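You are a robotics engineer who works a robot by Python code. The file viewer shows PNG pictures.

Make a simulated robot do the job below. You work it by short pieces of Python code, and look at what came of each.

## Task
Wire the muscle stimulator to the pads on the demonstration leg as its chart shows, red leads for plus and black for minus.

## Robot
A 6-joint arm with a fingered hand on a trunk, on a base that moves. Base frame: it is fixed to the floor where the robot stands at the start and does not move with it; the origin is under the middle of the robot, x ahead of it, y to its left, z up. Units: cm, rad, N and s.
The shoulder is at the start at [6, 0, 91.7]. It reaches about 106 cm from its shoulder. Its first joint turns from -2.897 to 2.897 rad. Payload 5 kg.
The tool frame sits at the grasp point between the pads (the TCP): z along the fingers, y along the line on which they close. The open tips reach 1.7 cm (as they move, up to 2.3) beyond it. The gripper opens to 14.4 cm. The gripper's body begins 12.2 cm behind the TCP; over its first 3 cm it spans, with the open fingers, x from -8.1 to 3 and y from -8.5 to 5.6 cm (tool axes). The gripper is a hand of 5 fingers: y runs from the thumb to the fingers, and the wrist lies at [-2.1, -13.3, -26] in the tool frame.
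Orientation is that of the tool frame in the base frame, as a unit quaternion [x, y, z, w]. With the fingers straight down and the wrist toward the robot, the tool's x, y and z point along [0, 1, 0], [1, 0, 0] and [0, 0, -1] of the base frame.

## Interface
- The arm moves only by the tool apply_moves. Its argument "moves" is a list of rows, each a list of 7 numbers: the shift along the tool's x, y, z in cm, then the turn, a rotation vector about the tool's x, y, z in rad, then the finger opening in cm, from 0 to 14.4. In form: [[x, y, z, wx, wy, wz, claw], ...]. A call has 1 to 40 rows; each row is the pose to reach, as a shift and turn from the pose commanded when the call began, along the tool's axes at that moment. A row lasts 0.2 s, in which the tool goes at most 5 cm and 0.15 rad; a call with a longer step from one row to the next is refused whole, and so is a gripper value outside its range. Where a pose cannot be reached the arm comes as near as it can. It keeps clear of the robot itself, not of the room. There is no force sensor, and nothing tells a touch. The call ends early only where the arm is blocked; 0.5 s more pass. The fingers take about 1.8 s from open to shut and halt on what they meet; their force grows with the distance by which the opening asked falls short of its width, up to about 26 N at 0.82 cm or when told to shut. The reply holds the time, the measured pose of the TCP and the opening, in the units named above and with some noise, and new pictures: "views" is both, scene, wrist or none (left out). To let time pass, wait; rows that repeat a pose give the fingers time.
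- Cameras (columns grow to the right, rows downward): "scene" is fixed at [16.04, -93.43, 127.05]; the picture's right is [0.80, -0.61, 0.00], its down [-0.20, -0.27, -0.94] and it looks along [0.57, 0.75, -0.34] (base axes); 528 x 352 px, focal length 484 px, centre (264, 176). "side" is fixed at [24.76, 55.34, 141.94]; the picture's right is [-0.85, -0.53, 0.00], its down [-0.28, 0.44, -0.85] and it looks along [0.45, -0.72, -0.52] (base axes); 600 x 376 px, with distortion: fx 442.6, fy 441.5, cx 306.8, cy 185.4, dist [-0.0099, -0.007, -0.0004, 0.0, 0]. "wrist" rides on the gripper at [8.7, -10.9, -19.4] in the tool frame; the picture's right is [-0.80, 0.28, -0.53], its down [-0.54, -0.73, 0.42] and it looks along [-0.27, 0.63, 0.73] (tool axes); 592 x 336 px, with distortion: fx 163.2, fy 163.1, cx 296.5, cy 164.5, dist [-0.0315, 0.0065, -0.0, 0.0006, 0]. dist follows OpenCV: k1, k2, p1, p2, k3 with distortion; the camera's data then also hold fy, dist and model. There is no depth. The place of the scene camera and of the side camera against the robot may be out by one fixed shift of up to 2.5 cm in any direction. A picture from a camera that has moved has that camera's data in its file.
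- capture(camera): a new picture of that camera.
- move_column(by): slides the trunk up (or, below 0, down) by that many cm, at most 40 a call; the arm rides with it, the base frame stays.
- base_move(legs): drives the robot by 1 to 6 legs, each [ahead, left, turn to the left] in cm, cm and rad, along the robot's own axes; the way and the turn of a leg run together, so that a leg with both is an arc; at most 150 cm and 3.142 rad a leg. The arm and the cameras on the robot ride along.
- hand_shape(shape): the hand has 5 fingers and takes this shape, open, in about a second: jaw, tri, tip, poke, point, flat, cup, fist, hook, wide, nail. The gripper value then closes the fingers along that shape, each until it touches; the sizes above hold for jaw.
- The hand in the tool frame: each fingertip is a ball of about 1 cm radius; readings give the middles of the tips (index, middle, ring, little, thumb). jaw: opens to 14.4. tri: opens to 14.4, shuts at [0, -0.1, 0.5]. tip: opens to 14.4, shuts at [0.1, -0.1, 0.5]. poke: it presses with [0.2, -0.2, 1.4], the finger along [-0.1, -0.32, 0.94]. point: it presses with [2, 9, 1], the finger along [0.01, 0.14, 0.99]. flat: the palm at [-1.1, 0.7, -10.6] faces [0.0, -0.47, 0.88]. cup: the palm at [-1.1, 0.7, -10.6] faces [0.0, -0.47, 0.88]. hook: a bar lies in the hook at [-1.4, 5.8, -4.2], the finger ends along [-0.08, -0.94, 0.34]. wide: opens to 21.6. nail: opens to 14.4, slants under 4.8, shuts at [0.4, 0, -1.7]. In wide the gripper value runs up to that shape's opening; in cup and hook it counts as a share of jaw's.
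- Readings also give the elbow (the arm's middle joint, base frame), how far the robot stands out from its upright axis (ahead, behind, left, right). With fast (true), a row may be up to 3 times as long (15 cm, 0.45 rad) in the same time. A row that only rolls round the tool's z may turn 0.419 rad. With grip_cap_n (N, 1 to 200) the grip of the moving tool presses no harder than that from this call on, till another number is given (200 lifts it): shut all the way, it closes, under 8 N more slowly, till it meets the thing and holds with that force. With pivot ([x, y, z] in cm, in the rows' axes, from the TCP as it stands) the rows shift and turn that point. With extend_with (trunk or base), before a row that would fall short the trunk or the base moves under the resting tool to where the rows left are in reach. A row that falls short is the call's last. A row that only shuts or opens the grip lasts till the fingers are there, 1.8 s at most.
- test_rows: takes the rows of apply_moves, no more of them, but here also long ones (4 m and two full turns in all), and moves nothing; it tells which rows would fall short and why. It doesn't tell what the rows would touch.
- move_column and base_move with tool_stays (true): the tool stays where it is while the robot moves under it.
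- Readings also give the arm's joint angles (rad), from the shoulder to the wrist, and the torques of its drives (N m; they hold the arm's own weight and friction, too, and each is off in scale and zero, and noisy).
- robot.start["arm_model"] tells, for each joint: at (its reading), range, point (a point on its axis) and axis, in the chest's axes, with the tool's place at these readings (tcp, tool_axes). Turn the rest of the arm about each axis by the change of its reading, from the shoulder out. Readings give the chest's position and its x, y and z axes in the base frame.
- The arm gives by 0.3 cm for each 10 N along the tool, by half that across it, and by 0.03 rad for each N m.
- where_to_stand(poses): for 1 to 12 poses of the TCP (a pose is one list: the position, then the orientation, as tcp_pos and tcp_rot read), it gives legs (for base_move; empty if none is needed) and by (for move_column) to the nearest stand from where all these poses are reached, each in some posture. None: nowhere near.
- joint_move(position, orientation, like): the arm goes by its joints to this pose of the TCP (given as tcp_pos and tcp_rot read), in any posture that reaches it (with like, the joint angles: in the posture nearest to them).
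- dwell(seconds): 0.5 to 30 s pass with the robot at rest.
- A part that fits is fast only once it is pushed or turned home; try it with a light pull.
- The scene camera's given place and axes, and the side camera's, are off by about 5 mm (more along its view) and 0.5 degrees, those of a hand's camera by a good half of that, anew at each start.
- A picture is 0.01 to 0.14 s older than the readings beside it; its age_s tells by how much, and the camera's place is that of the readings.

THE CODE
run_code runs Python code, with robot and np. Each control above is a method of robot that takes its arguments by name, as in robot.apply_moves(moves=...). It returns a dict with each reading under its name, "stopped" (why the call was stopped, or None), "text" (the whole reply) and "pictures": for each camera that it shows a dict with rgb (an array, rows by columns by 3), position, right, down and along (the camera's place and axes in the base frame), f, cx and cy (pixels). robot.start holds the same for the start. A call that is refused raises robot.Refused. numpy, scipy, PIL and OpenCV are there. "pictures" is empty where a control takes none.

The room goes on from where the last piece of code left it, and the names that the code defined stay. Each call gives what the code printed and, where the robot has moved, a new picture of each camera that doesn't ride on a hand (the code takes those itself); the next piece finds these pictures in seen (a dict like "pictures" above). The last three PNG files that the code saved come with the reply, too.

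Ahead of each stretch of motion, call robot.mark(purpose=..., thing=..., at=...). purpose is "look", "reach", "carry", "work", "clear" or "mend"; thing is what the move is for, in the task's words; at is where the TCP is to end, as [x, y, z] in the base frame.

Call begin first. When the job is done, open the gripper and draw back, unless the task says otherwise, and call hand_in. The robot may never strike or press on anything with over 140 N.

Request:
begin()

```text
The code runs in /workdir/runs/start0.
t: 0.0
tcp_pos: [32.65, -38.27, 117.54]
tcp_rot: [0.707, 0.707, 0.0, 0.0]
opening: 14.4
shape: jaw
fingertips: [[0.8, 8.17, 0.45], [-1.58, 8.22, 0.57], [-3.89, 8.32, -0.01], [-6.16, 7.98, -2.6], [0.03, -8.27, 0.3]]
joint angles: [1.25, 0.024, 0.0, 1.225, -0.061, 2.016, -1.796]
joint torques: [-0.26, -19.77, 0.85, -13.02, 2.29, 0.64, -0.17]
elbow: [7.42, -4.49, 127.11]
trunk travel left (down, up): [-32.6, 26.4]
robot x, y, heading: [0.03, -0.23, -0.002]
stands out: [43.5, 31.9, 31.9, 47.1]
chest position: [0.0, -0.13, 91.73]
chest axes: [[1.0, 0.0, -0.0001], [0.0, 1.0, 0.0006], [0.0001, -0.0006, 1.0]]
at 0 s; pictures: scene, side
```

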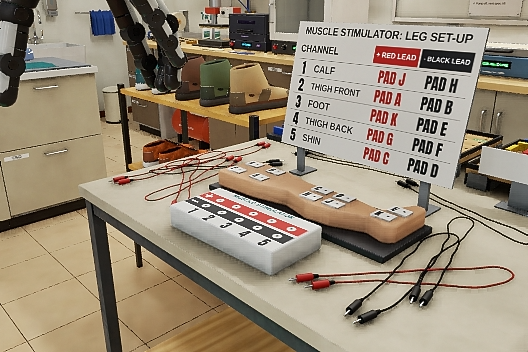

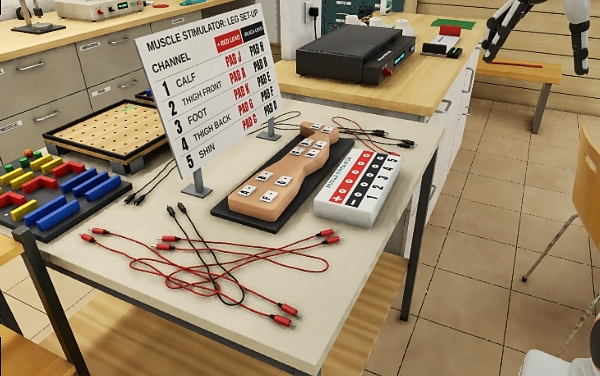

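```python
from PIL import Image
import cv2
print(robot.start.keys())
for k,v in robot.start.items():
    if k not in ('pictures','text'): print(k, v)
P={}
for c in ['scene','side','wrist']:
    r=robot.capture(camera=c)
    p=r['pictures'][c]
    P[c]=p
    print(c,{k:v for k,v in p.items() if k!='rgb'})
    im=Image.fromarray(p['rgb']); im=im.resize((im.width*3,im.height*3),Image.LANCZOS); im.save(f'{c}0.png')
```

```text
dict_keys(['stopped', 'text', 't', 'tcp_pos', 'tcp_rot', 'opening', 'shape', 'fingertips', 'joint angles', 'joint torques', 'elbow', 'trunk travel left (down, up)', 'robot x, y, heading', 'stands out', 'chest position', 'chest axes', 'pictures', 'arm_model'])
stopped None
t 0.0
tcp_pos [32.65, -38.27, 117.54]
tcp_rot [0.707, 0.707, 0.0, 0.0]
opening 14.4
shape jaw
fingertips [[0.8, 8.17, 0.45], [-1.58, 8.22, 0.57], [-3.89, 8.32, -0.01], [-6.16, 7.98, -2.6], [0.03, -8.27, 0.3]]
joint angles [1.25, 0.024, 0.0, 1.225, -0.061, 2.016, -1.796]
joint torques [-0.26, -19.77, 0.85, -13.02, 2.29, 0.64, -0.17]
elbow [7.42, -4.49, 127.11]
trunk travel left (down, up) [-32.6, 26.4]
robot x, y, heading [0.03, -0.23, -0.002]
stands out [43.5, 31.9, 31.9, 47.1]
chest position [0.0, -0.13, 91.73]
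chest axes [[1.0, 0.0, -0.0001], [0.0, 1.0, 0.0006], [0.0001, -0.0006, 1.0]]
arm_model {'at': [1.25, 0.02374, 0.0, 1.22522, -0.06039, 2.01551, -1.79577], 'range': [[-2.86234, 2.86234], [-1.46608, 2.05949], [0.0, 0.0], [0.03491, 2.56563], [-2.86234, 2.86234], [-2.86234, 2.86234], [-3.00197, 3.00197]], 'point': [[5.99, 0.04, -17.14], [5.99, 0.05, 0.02], [6.07, -0.18, 10.63], [7.49, -4.43, 35.3], [11.02, -15.07, 43.17], [19.37, -40.18, 52.01], [23.58, -40.19, 46.42]], 'axis': [[0.0001, -0.0006, -1.0], [0.949, 0.3153, -0.0001], [0.0, 0.0, 0.0], [0.949, 0.3153, -0.0001], [0.299, -0.9001, 0.3169], [0.9751, -0.1934, 0.1089], [0.602, -0.0007, -0.7985]], 'slides': [False, False, False, False, False, False, False], 'tcp': [32.71, -38.07, 25.99], 'tool_axes': [[0.0003, 1.0, -0.0006], [1.0, -0.0003, 0.0002], [0.0002, -0.0006, -1.0]]}
scene {'position': array([ 16.04, -93.43, 127.05]), 'right': array([ 0.7956, -0.6058,  0.    ]), 'down': array([-0.2049, -0.2691, -0.941 ]), 'along': array([ 0.5701,  0.7487, -0.3383]), 'f': 483.6, 'cx': 264.0, 'cy': 176.0, 'age_s': 0.029}
side {'position': array([ 24.76,  55.34, 141.94]), 'right': array([-0.8466, -0.5323,  0.    ]), 'down': array([-0.2771,  0.4407, -0.8538]), 'along': array([ 0.4545, -0.7228, -0.5206]), 'f': 442.6, 'cx': 306.8, 'cy': 185.4, 'fy': 441.5, 'dist': array([-0.0099, -0.007 , -0.0004,  0.    ,  0.    ]), 'model': 'radial', 'age_s': 0.021}
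wrist {'position': array([ 21.77, -29.33, 136.98]), 'right': array([ 0.2838, -0.7971,  0.533 ]), 'down': array([-0.726 , -0.5418, -0.4237]), 'along': array([ 0.6265, -0.2667, -0.7324]), 'f': 163.2, 'cx': 296.5, 'cy': 164.5, 'fy': 163.1, 'dist': array([-0.0315,  0.0065, -0.    ,  0.0006,  0.    ]), 'model': 'radial', 'age_s': 0.044}
at 0 s; pictures: scene0.png, side0.png, wrist0.png
```

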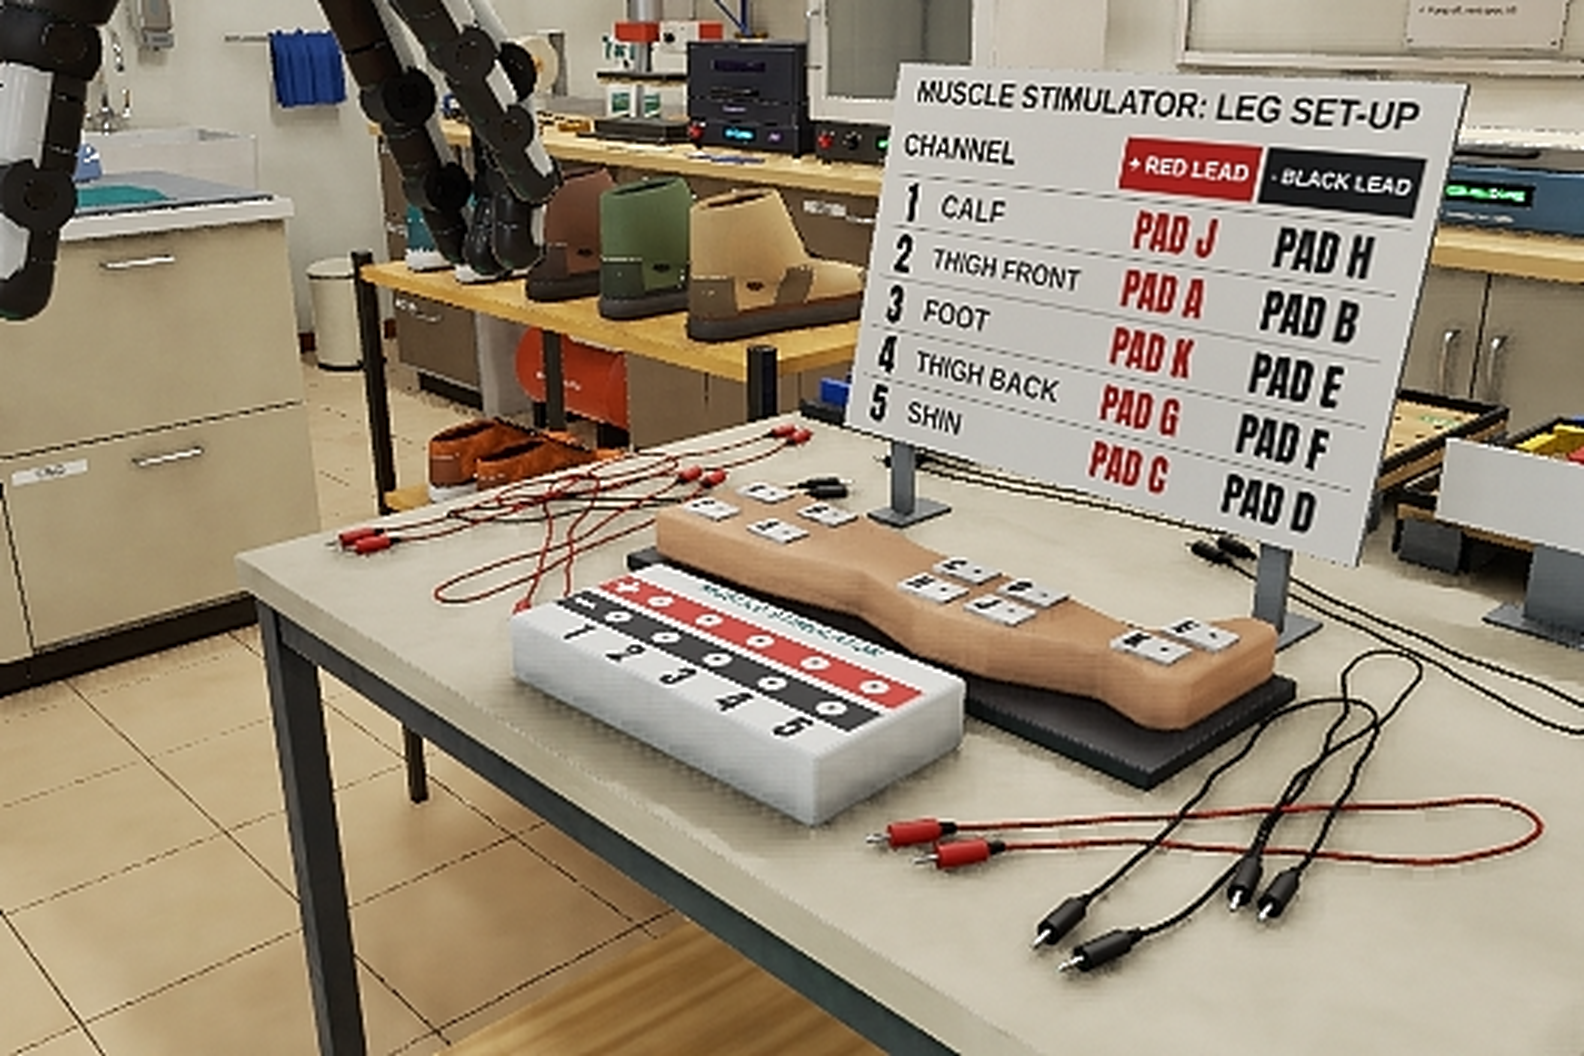

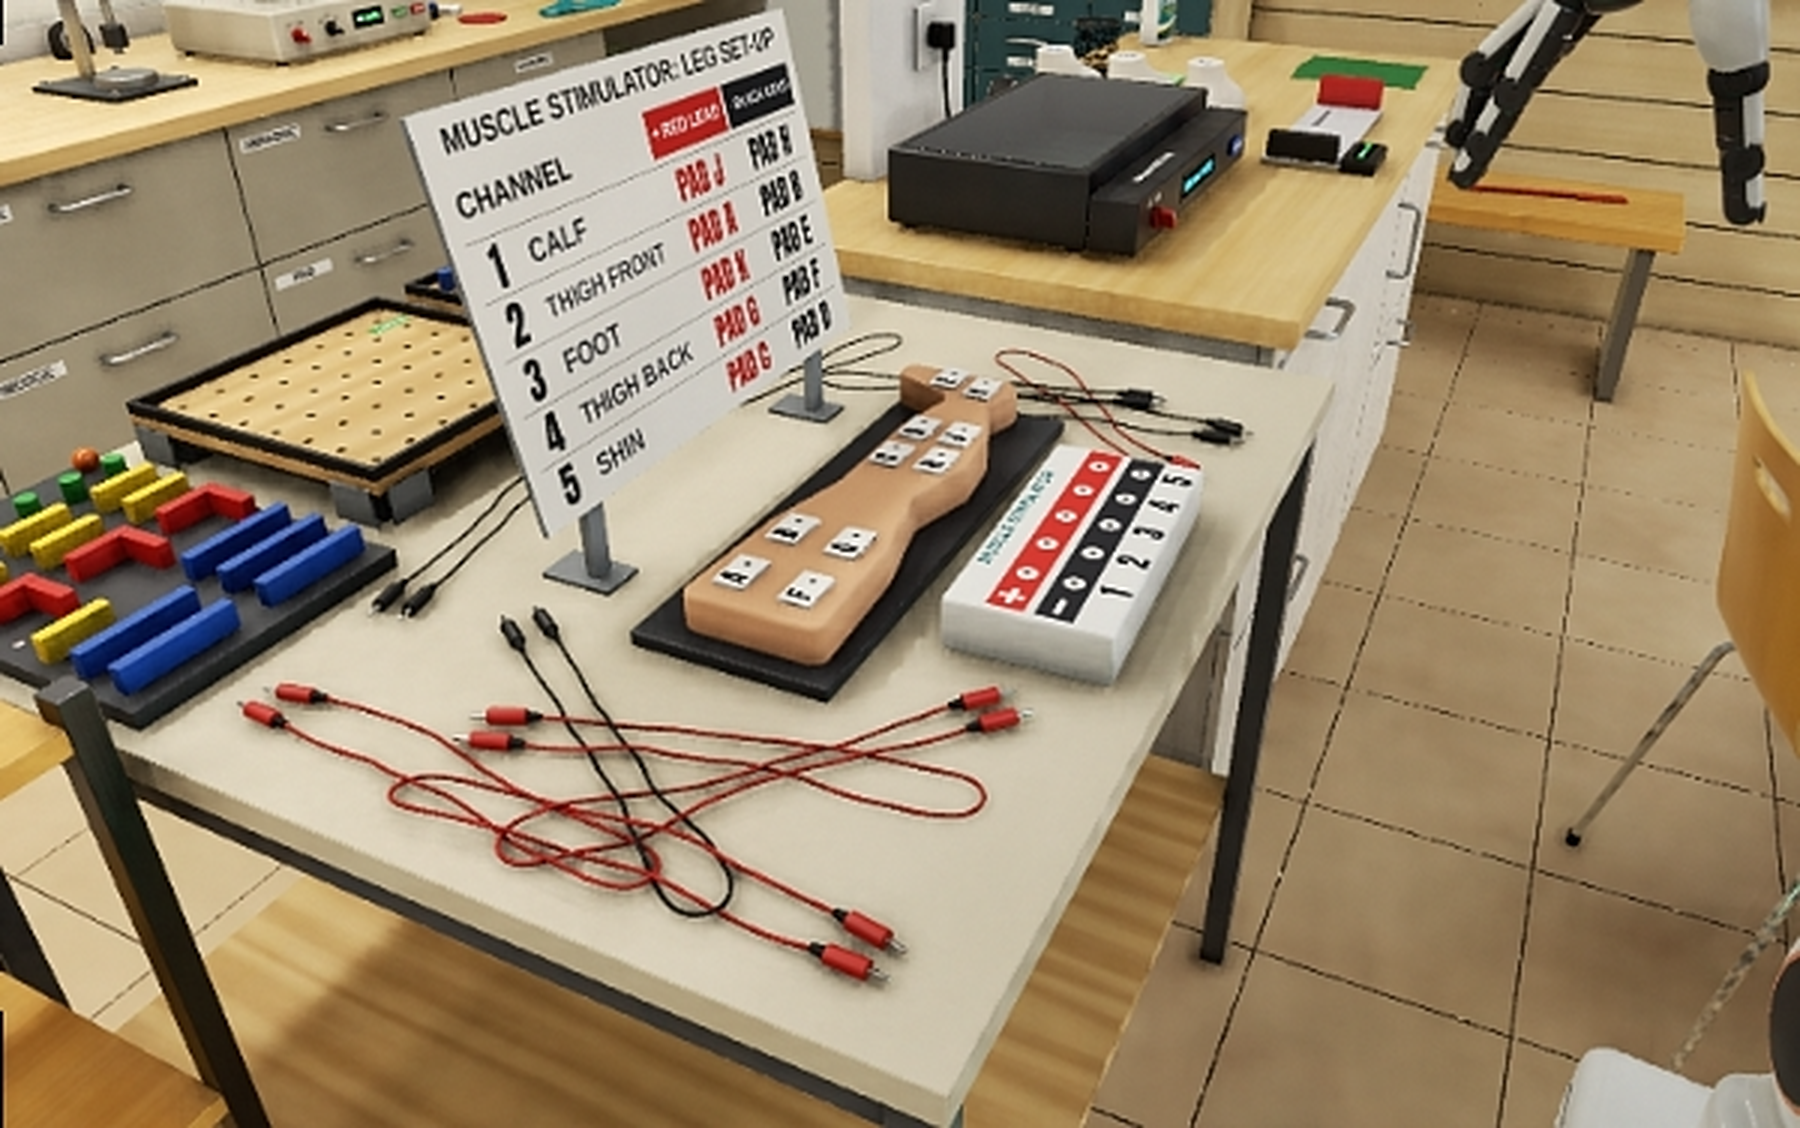

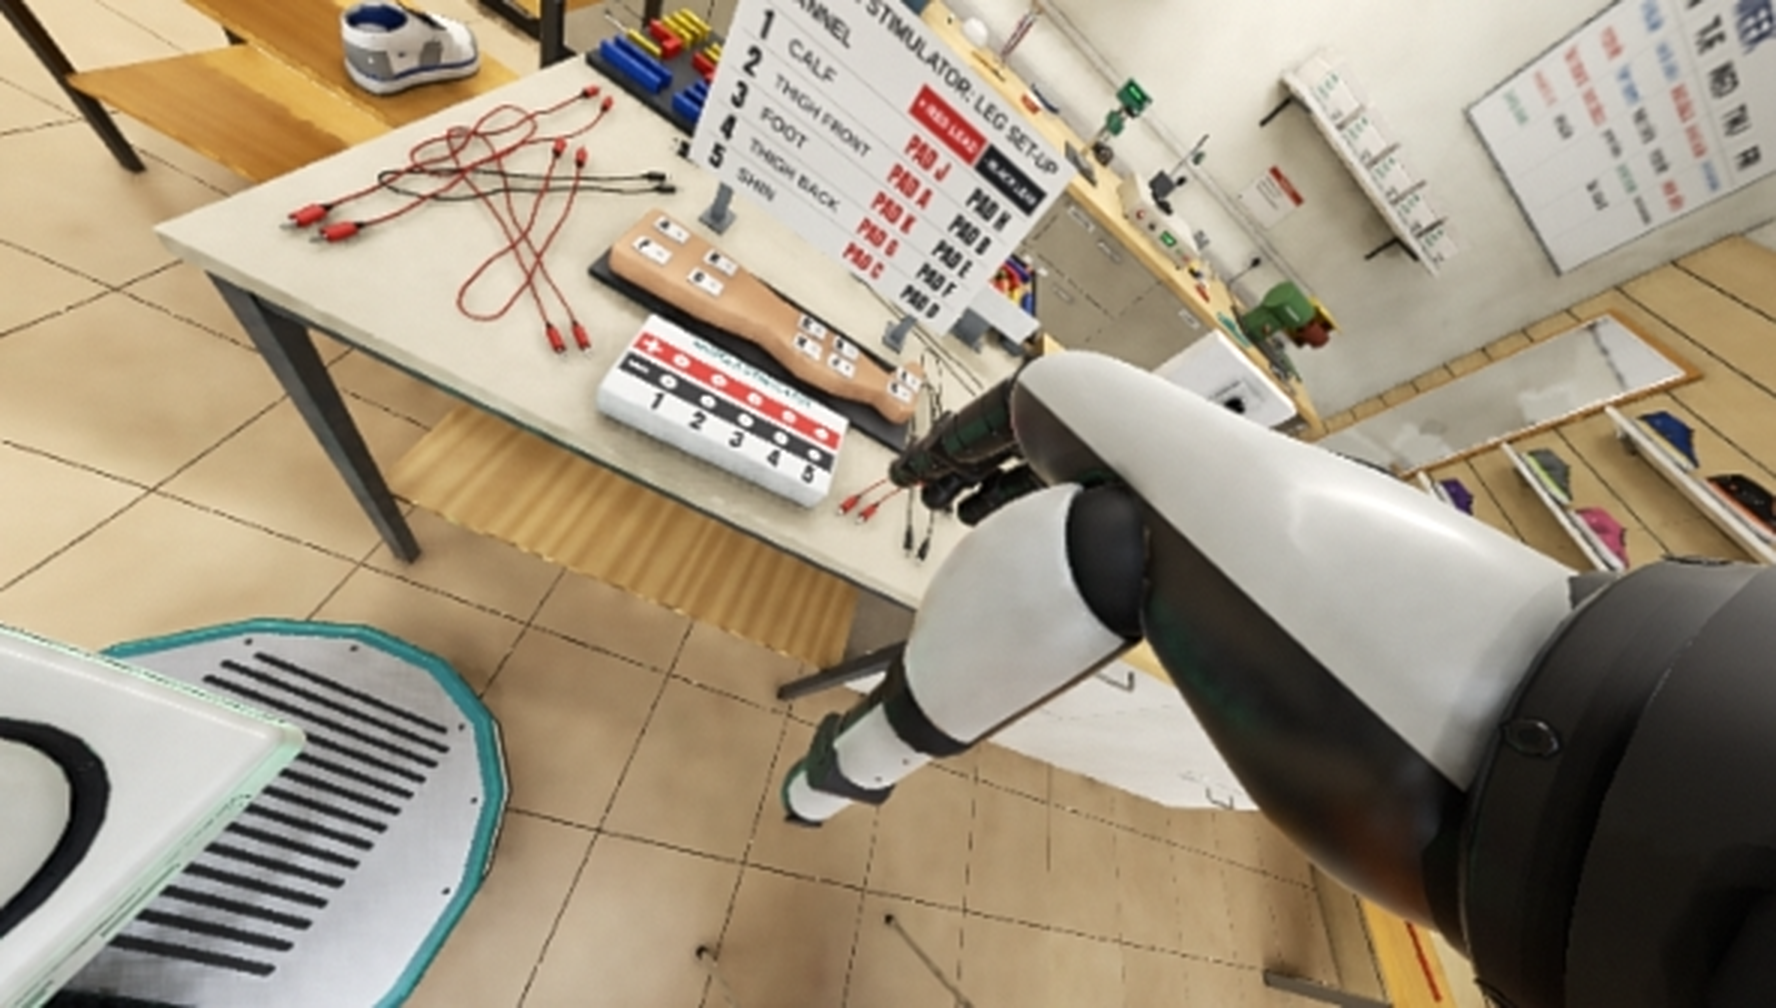

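```python
import time
def grab(c,n=6):
    ims=[];ps=[]
    for i in range(n):
        p=robot.capture(camera=c)['pictures'][c]; ims.append(p['rgb'].astype(np.float32)); ps.append(p)
    q=dict(ps[-1]); q['img']=np.mean(ims,0); q['std']=np.std(ims,0).mean()
    for k in ['position','right','down','along']:
        q[k]=np.mean([p[k] for p in ps],0)
    q['posstd']=np.std([p['position'] for p in ps],0)
    return q
t0=time.time()
P0={c:grab(c,8) for c in ['scene','side','wrist']}
print(time.time()-t0,[ (P0[c]['std'],P0[c]['posstd']) for c in P0])
from PIL import ImageDraw
def crop(p,box,s,name,pts=None,grid=10,gamma=1.0,lines=None):
    img=p['img'] if 'img' in p else p['rgb'].astype(np.float32)
    x0,y0,x1,y1=box
    M=np.array([[s,0,-x0*s+(s-1)/2],[0,s,-y0*s+(s-1)/2]],float)
    o=cv2.warpAffine(img,M,(int((x1-x0)*s),int((y1-y0)*s)),flags=cv2.INTER_CUBIC)
    o=255*(np.clip(o,0,255)/255)**gamma
    im=Image.fromarray(o.astype(np.uint8)); d=ImageDraw.Draw(im)
    f=lambda u,v:((u-x0)*s+(s-1)/2,(v-y0)*s+(s-1)/2)
    if grid:
        for u in range(int(np.ceil(x0/grid))*grid,int(x1),grid):
            a=f(u,0)[0]; d.line([a,0,a,8],fill=(0,0,255)); d.text((a+2,8),str(u),fill=(0,0,255))
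        for v in range(int(np.ceil(y0/grid))*grid,int(y1),grid):
            a=f(0,v)[1]; d.line([0,a,8,a],fill=(0,0,255)); d.text((10,a-5),str(v),fill=(0,0,255))
    if pts is not None:
        for q in pts:
            a,b=f(q[0],q[1]); d.line([a-4,b,a+4,b],fill=(0,255,0)); d.line([a,b-4,a,b+4],fill=(0,255,0))
    if lines is not None:
        for L in lines:
            d.line([f(q[0],q[1]) for q in L],fill=(0,255,255))
    if name: im.save(name)
    return im
crop(P0['scene'],(160,150,440,285),6,'a.png')
crop(P0['side'],(200,110,410,240),8,'b.png')
crop(P0['wrist'],(185,55,325,180),9,'c.png')
```

```text
7.879818677902222 [(np.float32(0.68358994), array([3.55271368e-15, 0.00000000e+00, 1.42108547e-14])), (np.float32(0.6889104), array([3.55271368e-15, 1.42108547e-14, 2.84217094e-14])), (np.float32(5.516381), array([3.55271368e-15, 7.10542736e-15, 0.00000000e+00]))]
at 0 s; pictures: a.png, b.png, c.png
```

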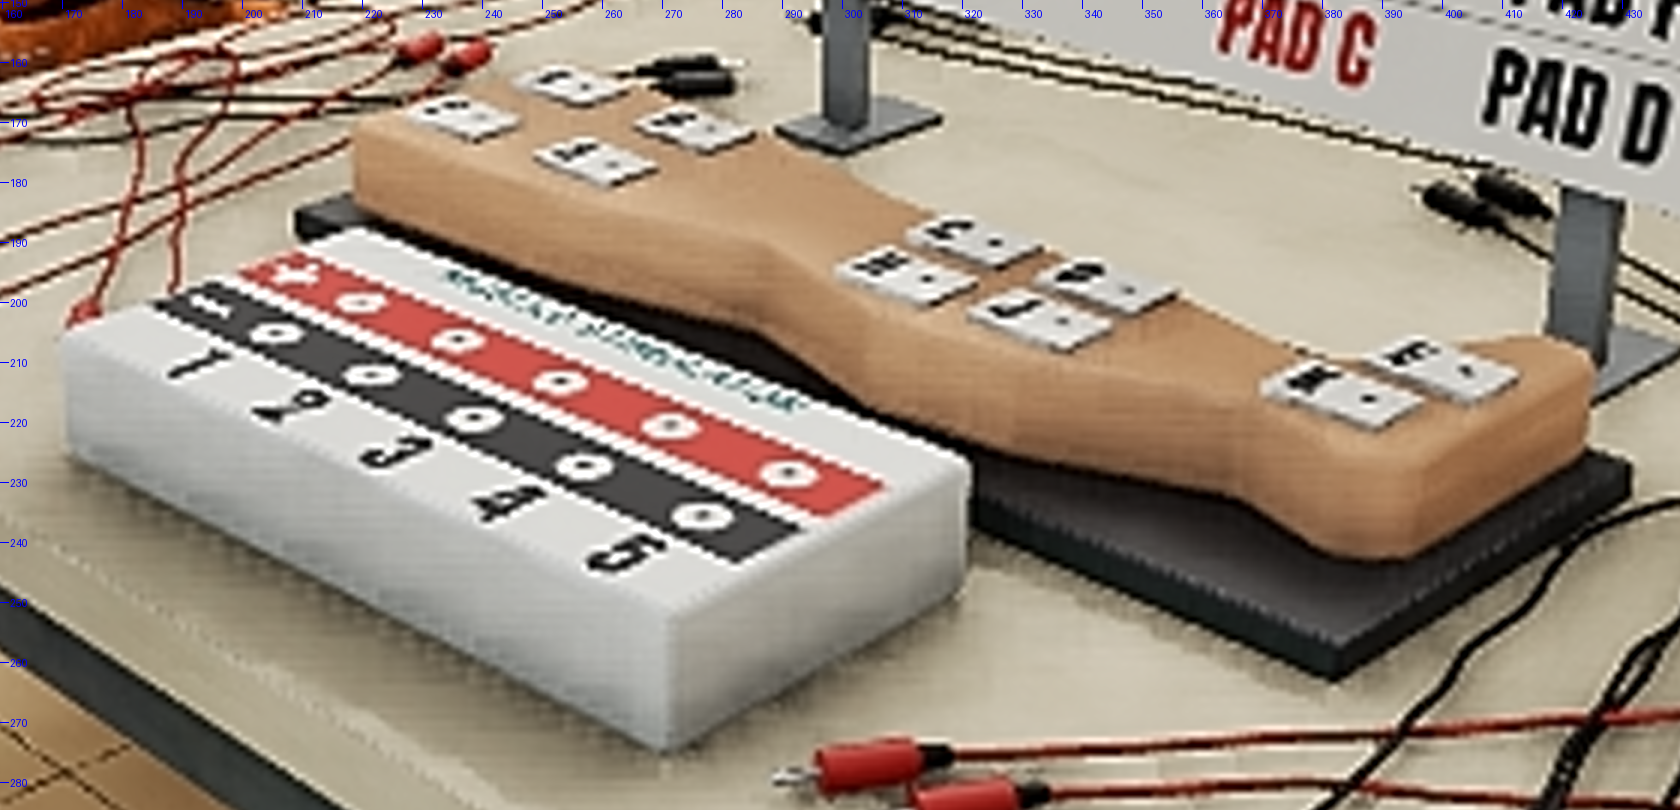

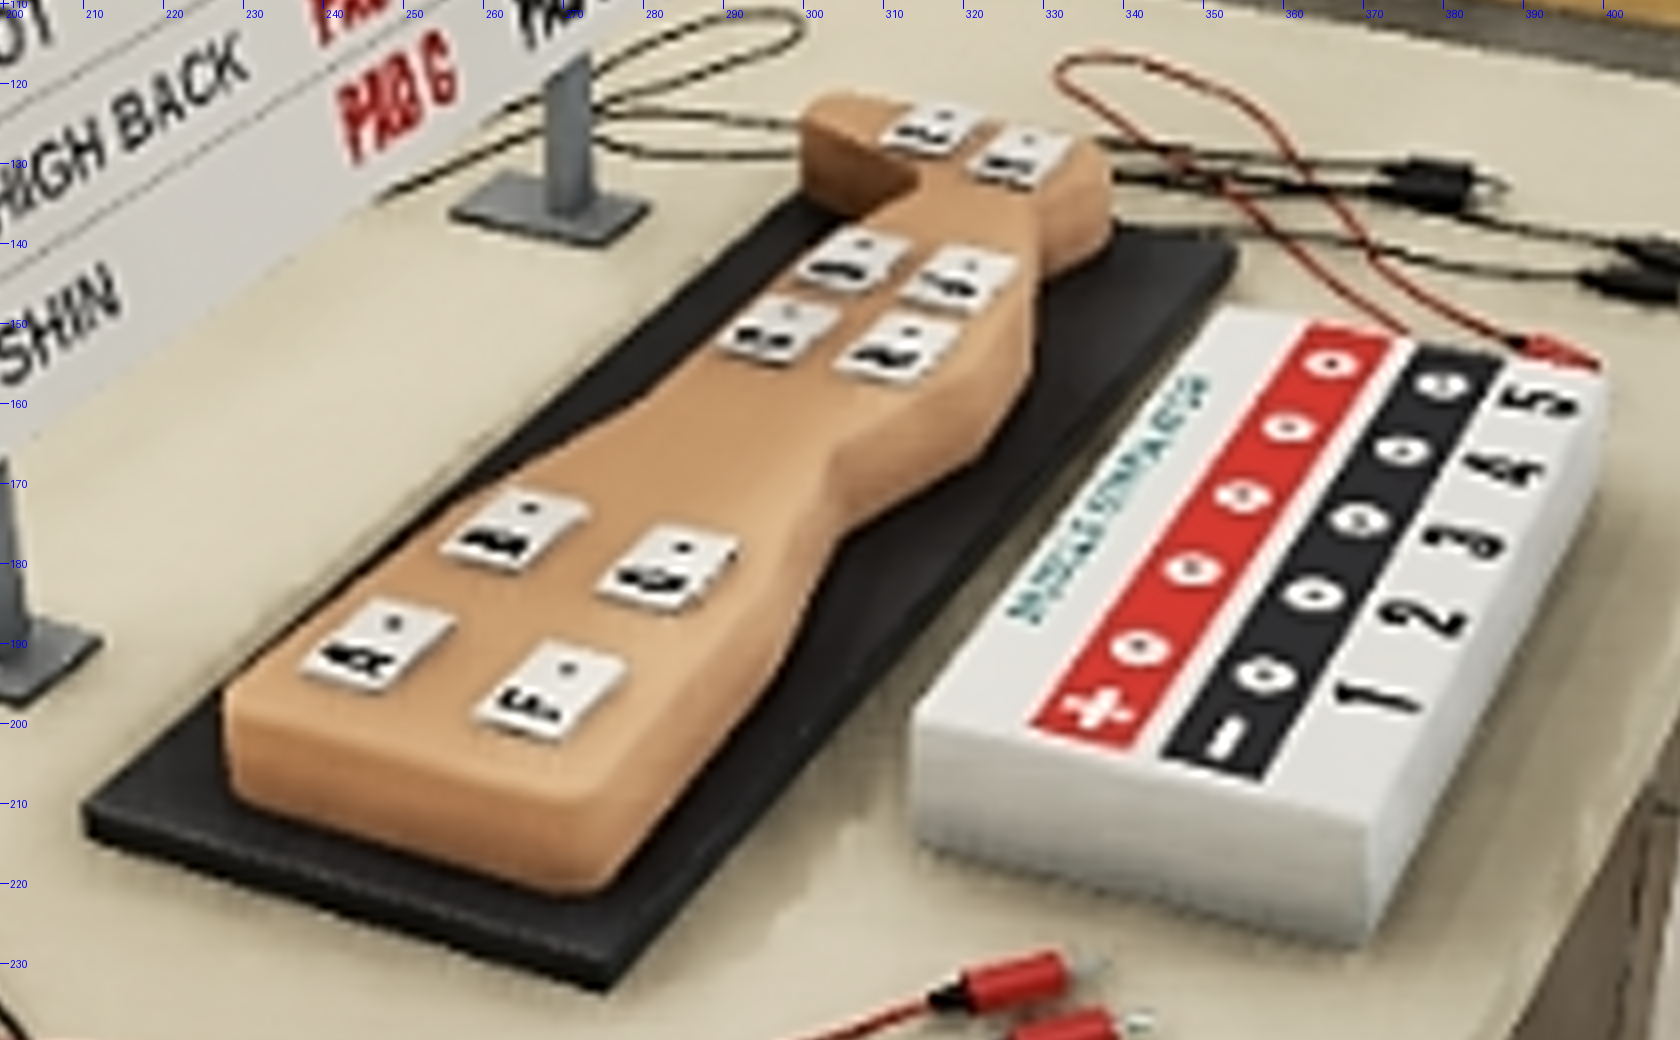

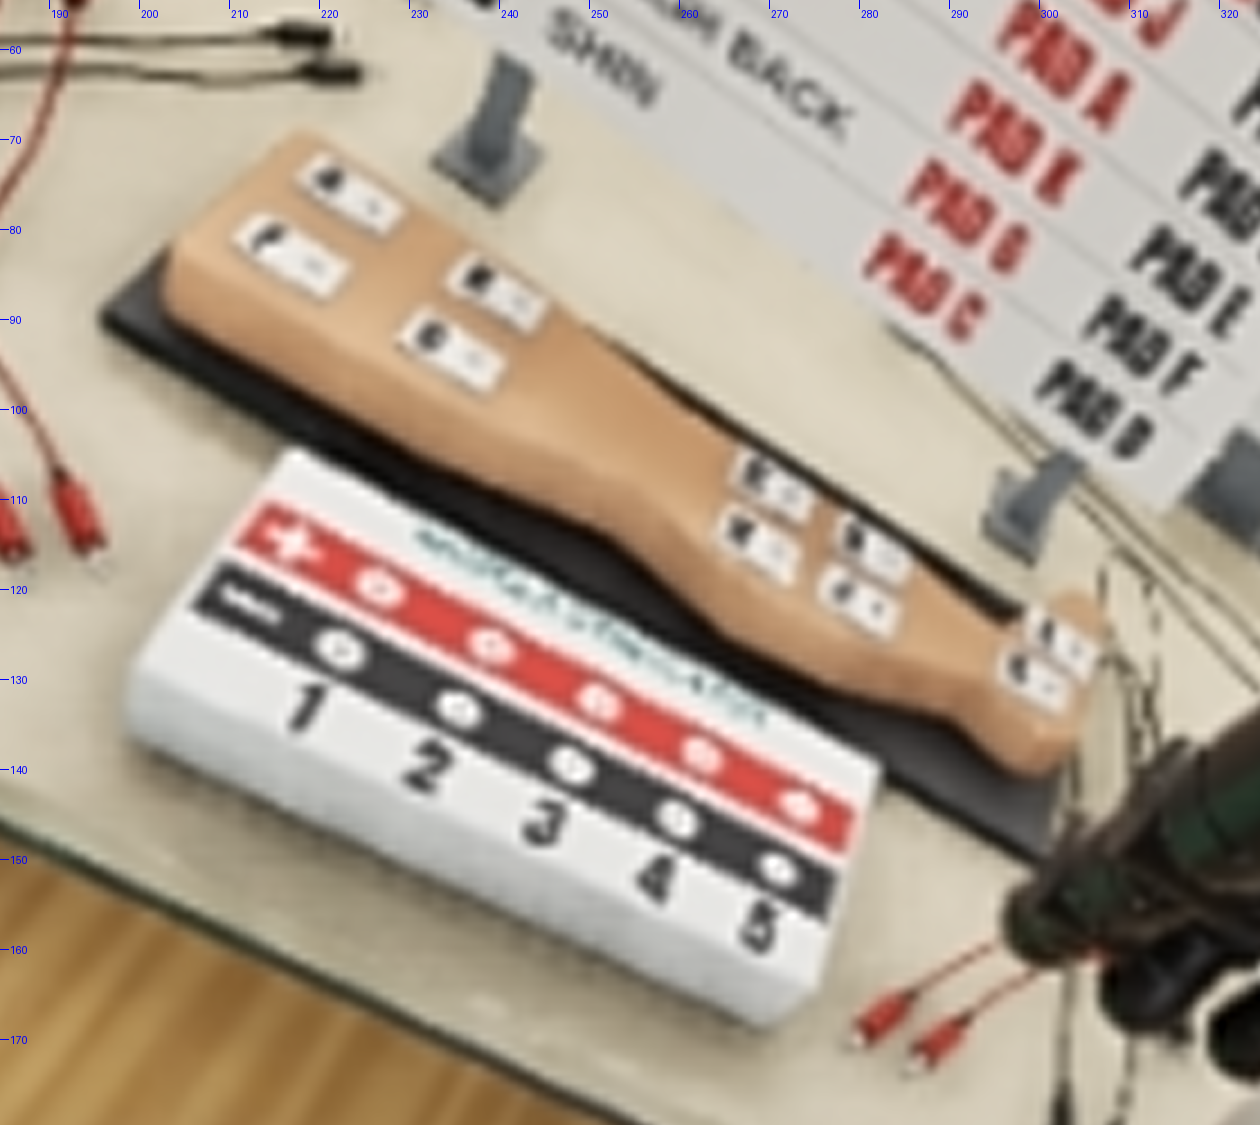

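```python
from scipy.spatial.transform import Rotation as Rot
from scipy.optimize import least_squares
np.set_printoptions(precision=3,suppress=True,linewidth=150)
def camR(p):
    R=np.array([p['right'],p['down'],p['along']],float).T
    U,_,V=np.linalg.svd(R); return U@V
def mkcam(p,dp=np.zeros(3),dr=np.zeros(3)):
    return dict(C=np.array(p['position'])+dp,R=Rot.from_rotvec(dr).as_matrix()@camR(p),fx=p['f'],fy=p.get('fy',p['f']),cx=p['cx'],cy=p['cy'],dist=np.array(p.get('dist',np.zeros(5)),float))
PIXOFF=0.0
def proj(c,X):
    X=np.asarray(X,float); Y=(X-c['C'])@c['R']; x=Y[...,0]/Y[...,2]; y=Y[...,1]/Y[...,2]
    k1,k2,p1,p2,k3=c['dist']; r2=x*x+y*y; g=1+k1*r2+k2*r2**2+k3*r2**3
    xd=x*g+2*p1*x*y+p2*(r2+2*x*x); yd=y*g+p1*(r2+2*y*y)+2*p2*x*y
    return np.stack([c['fx']*xd+c['cx']+PIXOFF,c['fy']*yd+c['cy']+PIXOFF],-1)
def ray(c,uv):
    uv=np.asarray(uv,float)
    xd=(uv[...,0]-c['cx']-PIXOFF)/c['fx']; yd=(uv[...,1]-c['cy']-PIXOFF)/c['fy']; x=xd.copy(); y=yd.copy()
    k1,k2,p1,p2,k3=c['dist']
    for i in range(25):
        r2=x*x+y*y; g=1+k1*r2+k2*r2**2+k3*r2**3
        x=(xd-2*p1*x*y-p2*(r2+2*x*x))/g; y=(yd-p1*(r2+2*y*y)-2*p2*x*y)/g
    d=np.stack([x,y,np.ones_like(x)],-1)@c['R'].T
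    return d/np.linalg.norm(d,axis=-1,keepdims=True)
def onz(c,uv,z):
    d=ray(c,uv); t=(z-c['C'][2])/d[...,2]; return c['C']+d*t[...,None]
def tri(cs,uvs):
    A=np.zeros((3,3));b=np.zeros(3)
    for c,uv in zip(cs,uvs):
        d=ray(c,uv); M=np.eye(3)-np.outer(d,d); A+=M; b+=M@c['C']
    return np.linalg.solve(A,b)
names=['R1','R2','R3','R4','R5','B1','B2','B3','B4','B5']+list('AFBGCHDJEK')
un=lambda L,o,s:np.array(o)+(np.array(L,float)-(s-1)/2)/s
UV={}
UV['scene']=un([(361,302),(457,339),(560,381),(669,425),(788,472),(276,332),(371,374),(473,418),(583,465),(703,515),(581,86),(476,118),(710,129),(613,163),(994,243),(927,279),(1129,289),(1062,321),(1466,369),(1369,398)],(160,150),6)
UV['side']=un([(1139,646),(1192,568),(1242,495),(1288,427),(1331,363),(1265,674),(1313,595),(1359,519),(1402,450),(1442,384),(393,623),(567,668),(529,509),(683,548),(791,312),(910,331),(863,243),(971,265),(945,115),(1027,139)],(200,110),8)
UV['wrist']=un([(379,588),(491,646),(599,702),(701,755),(798,805),(340,650),(459,708),(571,765),(677,818),(777,868),(374,207),(315,266),(521,301),(478,360),(792,494),(778,551),(886,556),(877,608),(1076,651),(1048,688)],(185,55),9)
C0={c:mkcam(P0[c]) for c in P0}
X0=np.array([tri([C0['scene'],C0['side']],[UV['scene'][i],UV['side'][i]]) for i in range(20)])
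def unp(x):
    sh=x[:3]; cs={}
    for i,c in enumerate(['scene','side','wrist']):
        cs[c]=mkcam(P0[c],x[3+6*i:6+6*i]+(sh if i<2 else 0),x[6+6*i:9+6*i])
    X=np.c_[x[23:63].reshape(20,2),[x[21]]*10+[x[22]]*10]
    return cs,X
def res(x):
    cs,X=unp(x); r=[x[:3]/1.5]
    for i,c in enumerate(['scene','side','wrist']):
        r+=[x[3+6*i:6+6*i]/(0.4 if i<2 else .2),x[6+6*i:9+6*i]/(0.006 if i<2 else .004),((proj(cs[c],X)-UV[c])/0.25).ravel()]
    return np.concatenate(r)
x=np.r_[np.zeros(21),X0[:10,2].mean(),X0[10:,2].mean(),X0[:,:2].ravel()]
s=least_squares(res,x); cs,X=unp(s.x)
print(s.x[:23],s.cost)
for n,a,b in zip(names,X0,X): print(n,a,b)
for c in cs: print(c,np.std(proj(cs[c],X)-UV[c],0))
crop(P0['side'],(60,170,360,340),6,'a.png')
crop(P0['scene'],(270,165,528,335),6,'b.png')
crop(P0['scene'],(95,130,320,215),8,'c.png')
```

```text
[-0.381  1.873 -0.845  0.155  0.085 -0.176 -0.002  0.005  0.001 -0.182  0.049  0.116  0.002  0.001  0.001  0.007 -0.033  0.015 -0.    -0.    -0.003
 89.278 90.183] 15.684980829257729
R1 [ 62.133 -18.488  90.526] [ 61.65  -16.737  89.278]
R2 [ 62.855 -22.981  90.549] [ 62.382 -21.228  89.278]
R3 [ 63.572 -27.539  90.532] [ 63.097 -25.785  89.278]
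R4 [ 64.284 -32.047  90.532] [ 63.809 -30.294  89.278]
R5 [ 65.029 -36.601  90.531] [ 64.559 -34.832  89.278]
B1 [ 58.579 -19.027  90.55 ] [ 58.1   -17.287  89.278]
B2 [ 59.303 -23.517  90.503] [ 58.821 -21.793  89.278]
B3 [ 60.013 -28.062  90.514] [ 59.526 -26.336  89.278]
B4 [ 60.731 -32.594  90.495] [ 60.242 -30.861  89.278]
B5 [ 61.477 -37.172  90.502] [ 60.995 -35.407  89.278]
A [79.231 -7.388 91.527] [78.814 -5.62  90.183]
F [73.854 -8.039 91.526] [73.427 -6.264 90.183]
B [ 79.922 -14.457  91.527] [ 79.508 -12.65   90.183]
G [ 74.967 -15.058  91.459] [ 74.528 -13.278  90.183]
C [ 80.402 -29.04   91.484] [ 79.97  -27.21   90.183]
H [ 76.523 -29.952  91.451] [ 76.07  -28.152  90.183]
D [ 81.118 -34.523  91.474] [ 80.668 -32.656  90.183]
J [ 77.391 -35.148  91.454] [ 76.956 -33.345  90.183]
E [ 84.368 -45.152  91.473] [ 83.926 -43.317  90.183]
K [ 80.644 -44.618  91.483] [ 80.151 -42.786  90.183]
scene [0.072 0.129]
side [0.092 0.139]
wrist [0.142 0.122]
at 0 s; pictures: a.png, b.png, c.png
```

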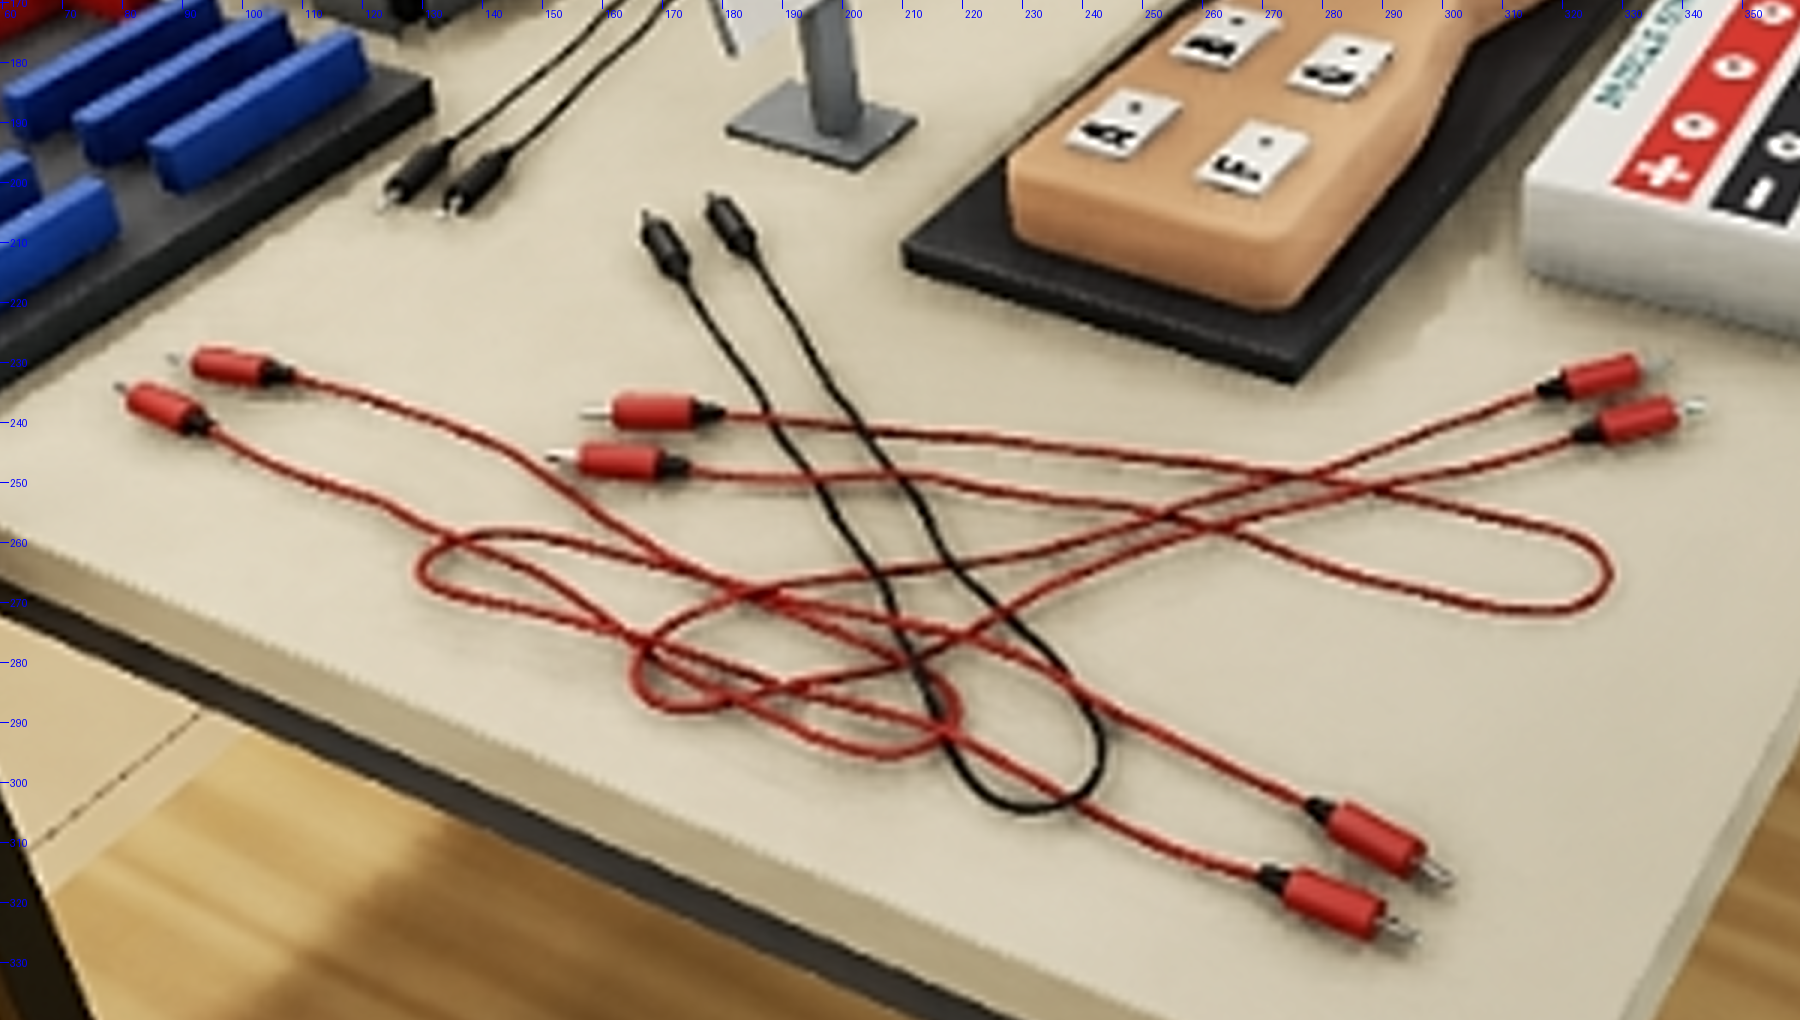

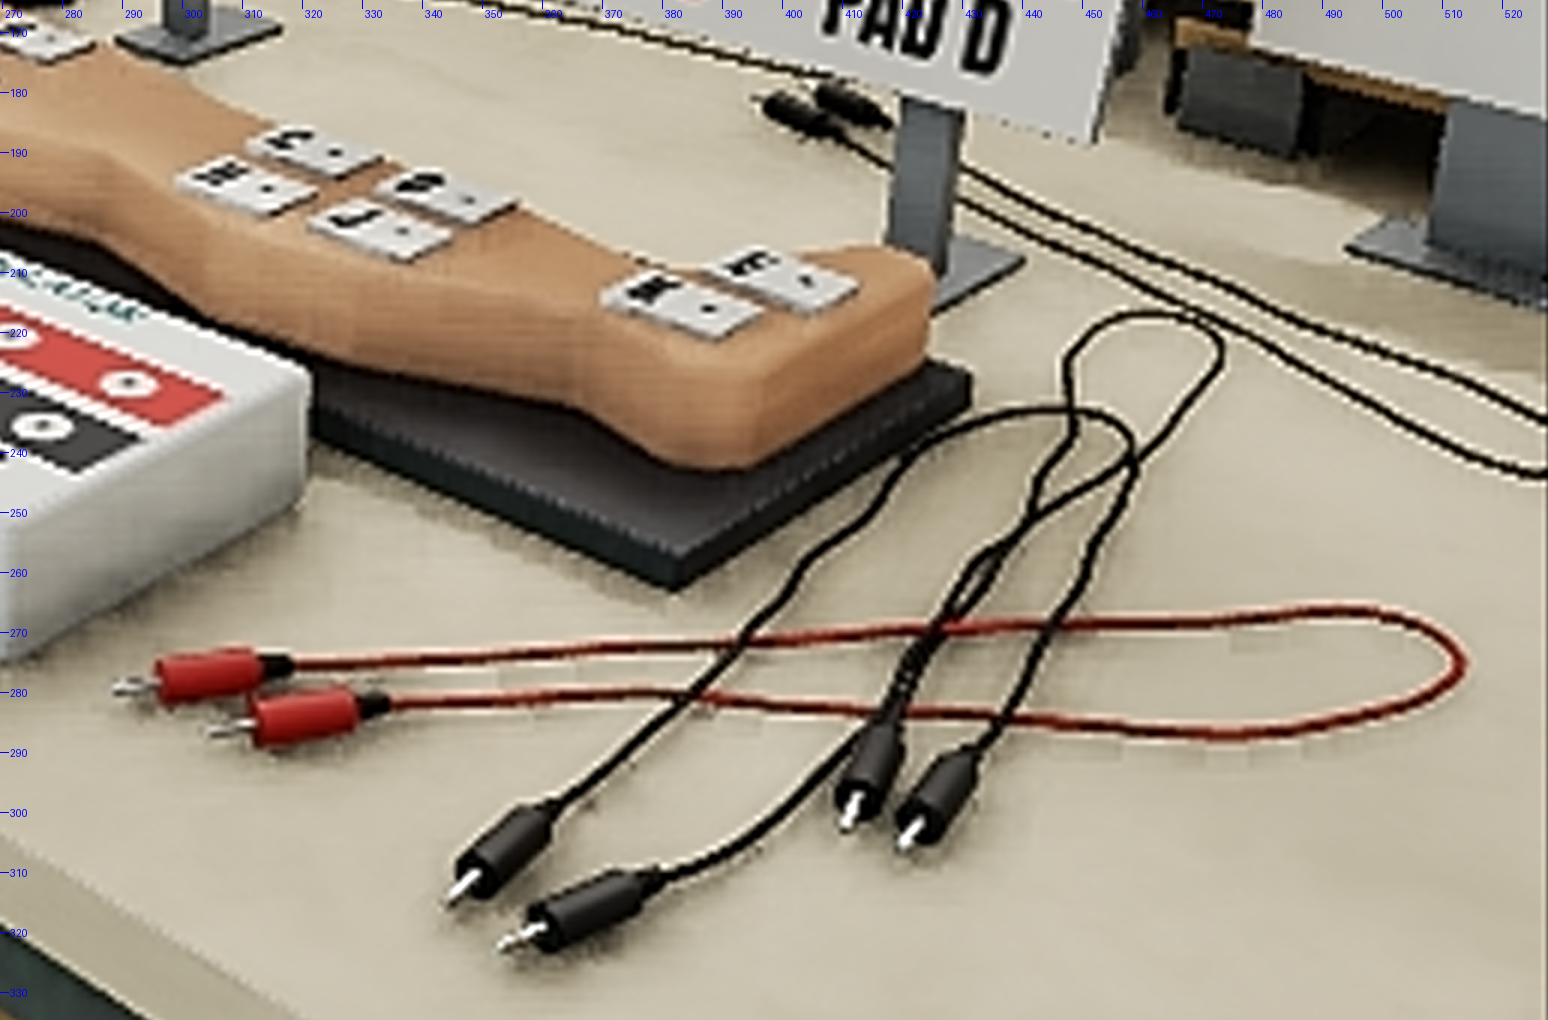

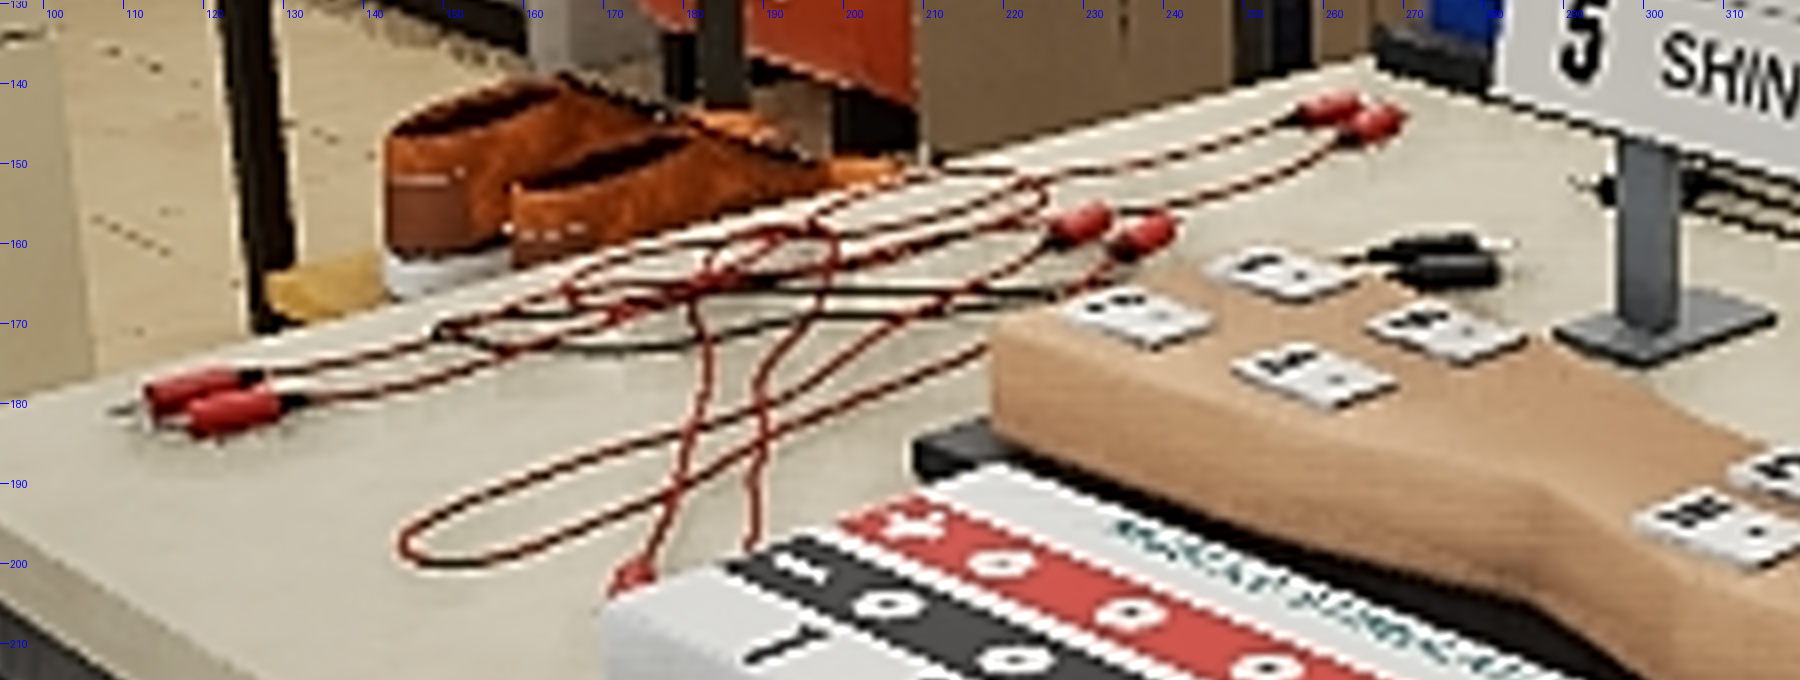

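```python
CS=cs; SOCK=dict(zip(names,X))
def T2(a,b): 
    P_=tri([CS['scene'],CS['side']],[a,b]); return P_, proj(CS['scene'],P_)-a, proj(CS['side'],P_)-b
u1=lambda p,o,s: un([p],o,s)[0]
print('plugB1',T2(u1((189,388),(95,130),8),u1((1335,903),(60,170),6)))
print('plugB2',T2(u1((233,411),(95,130),8),u1((1377,838),(60,170),6)))
print('plugC1',T2(u1((1083,222),(95,130),8),u1((618,461),(60,170),6)))
print('plugA1',T2(u1((1333,108),(95,130),8),u1((161,406),(60,170),6)))
print('table corner',T2(u1((238,555),(0,0),3),u1((950,1097),(0,0),3)))
print('chart TL',T2(u1((900,64),(0,0),3),u1((412,113),(0,0),3)))
print('chart TR',T2(u1((1466,84),(0,0),3),u1((782,10),(0,0),3)))
print('chart BL',T2(u1((846,426),(0,0),3),u1((549,538),(0,0),3)))
print('chart BR',T2(u1((1360,568),(0,0),3),u1((850,330),(0,0),3)))
def ortho(p,c,z,xr=(40,125),yr=(-90,40),s=12,name=None,grid=True):
    img=p['img'] if 'img' in p else p['rgb'].astype(np.float32)
    ys=np.arange(yr[1],yr[0],-1/s); xs=np.arange(xr[1],xr[0],-1/s)
    YY,XX=np.meshgrid(ys,xs); Pw=np.stack([XX,YY,np.full_like(XX,z)],-1)
    uv=proj(c,Pw).astype(np.float32)
    Y=(Pw-c['C'])@c['R']; bad=(Y[...,2]<0.2*np.linalg.norm(Y,axis=-1)); uv[bad]=-100
    o=cv2.remap(img,uv[...,0],uv[...,1],cv2.INTER_CUBIC)
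    im=Image.fromarray(np.clip(o,0,255).astype(np.uint8)); d=ImageDraw.Draw(im)
    if grid:
        st=5 if s<40 else 1
        for y in range(int(np.ceil(yr[0]/st))*st,int(yr[1])+1,st):
            a=(yr[1]-y)*s; d.line([a,0,a,8],fill=(0,0,255)); d.text((a+2,8),str(y),fill=(0,0,255))
            for x in range(int(np.ceil(xr[0]/st))*st,int(xr[1])+1,st):
                b=(xr[1]-x)*s; d.line([a-2,b,a+2,b],fill=(0,90,255)); d.line([a,b-2,a,b+2],fill=(0,90,255))
        for x in range(int(np.ceil(xr[0]/st))*st,int(xr[1])+1,st):
            b=(xr[1]-x)*s; d.text((10,b-5),str(x),fill=(0,0,255))
    if name: im.save(name)
    return im
for c,n in zip(['scene','side','wrist'],'abc'): ortho(P0[c],CS[c],85.4,name=n+'.png')
```

```text
plugB1 (array([54.046, 17.545, 85.376]), array([-0.441,  0.352]), array([-0.536, -0.643]))
plugB2 (array([54.405, 14.993, 85.317]), array([-0.409,  0.334]), array([-0.481, -0.577]))
plugC1 (array([84.689, 14.809, 85.332]), array([-0.225,  0.324]), array([-0.264, -0.479]))
plugA1 (array([100.124,  21.05 ,  85.25 ]), array([-0.136,  0.23 ]), array([-0.179, -0.354]))
table corner (array([45.527, 21.19 , 84.459]), array([-1.174,  0.709]), array([-1.524, -1.56 ]))
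chart TL (array([ 97.43 ,   1.523, 121.257]), array([ 0.141, -0.626]), array([0.177, 0.814]))
chart TR (array([102.607, -43.7  , 121.087]), array([-0.223,  0.718]), array([-0.036, -0.499]))
chart BL (array([91.794,  1.138, 91.688]), array([-0.092,  0.165]), array([-0.091, -0.202]))
chart BR (array([ 96.867, -44.564,  91.539]), array([-0.611,  1.137]), array([-0.263, -0.788]))
at 0 s; pictures: a.png, b.png, c.png
```

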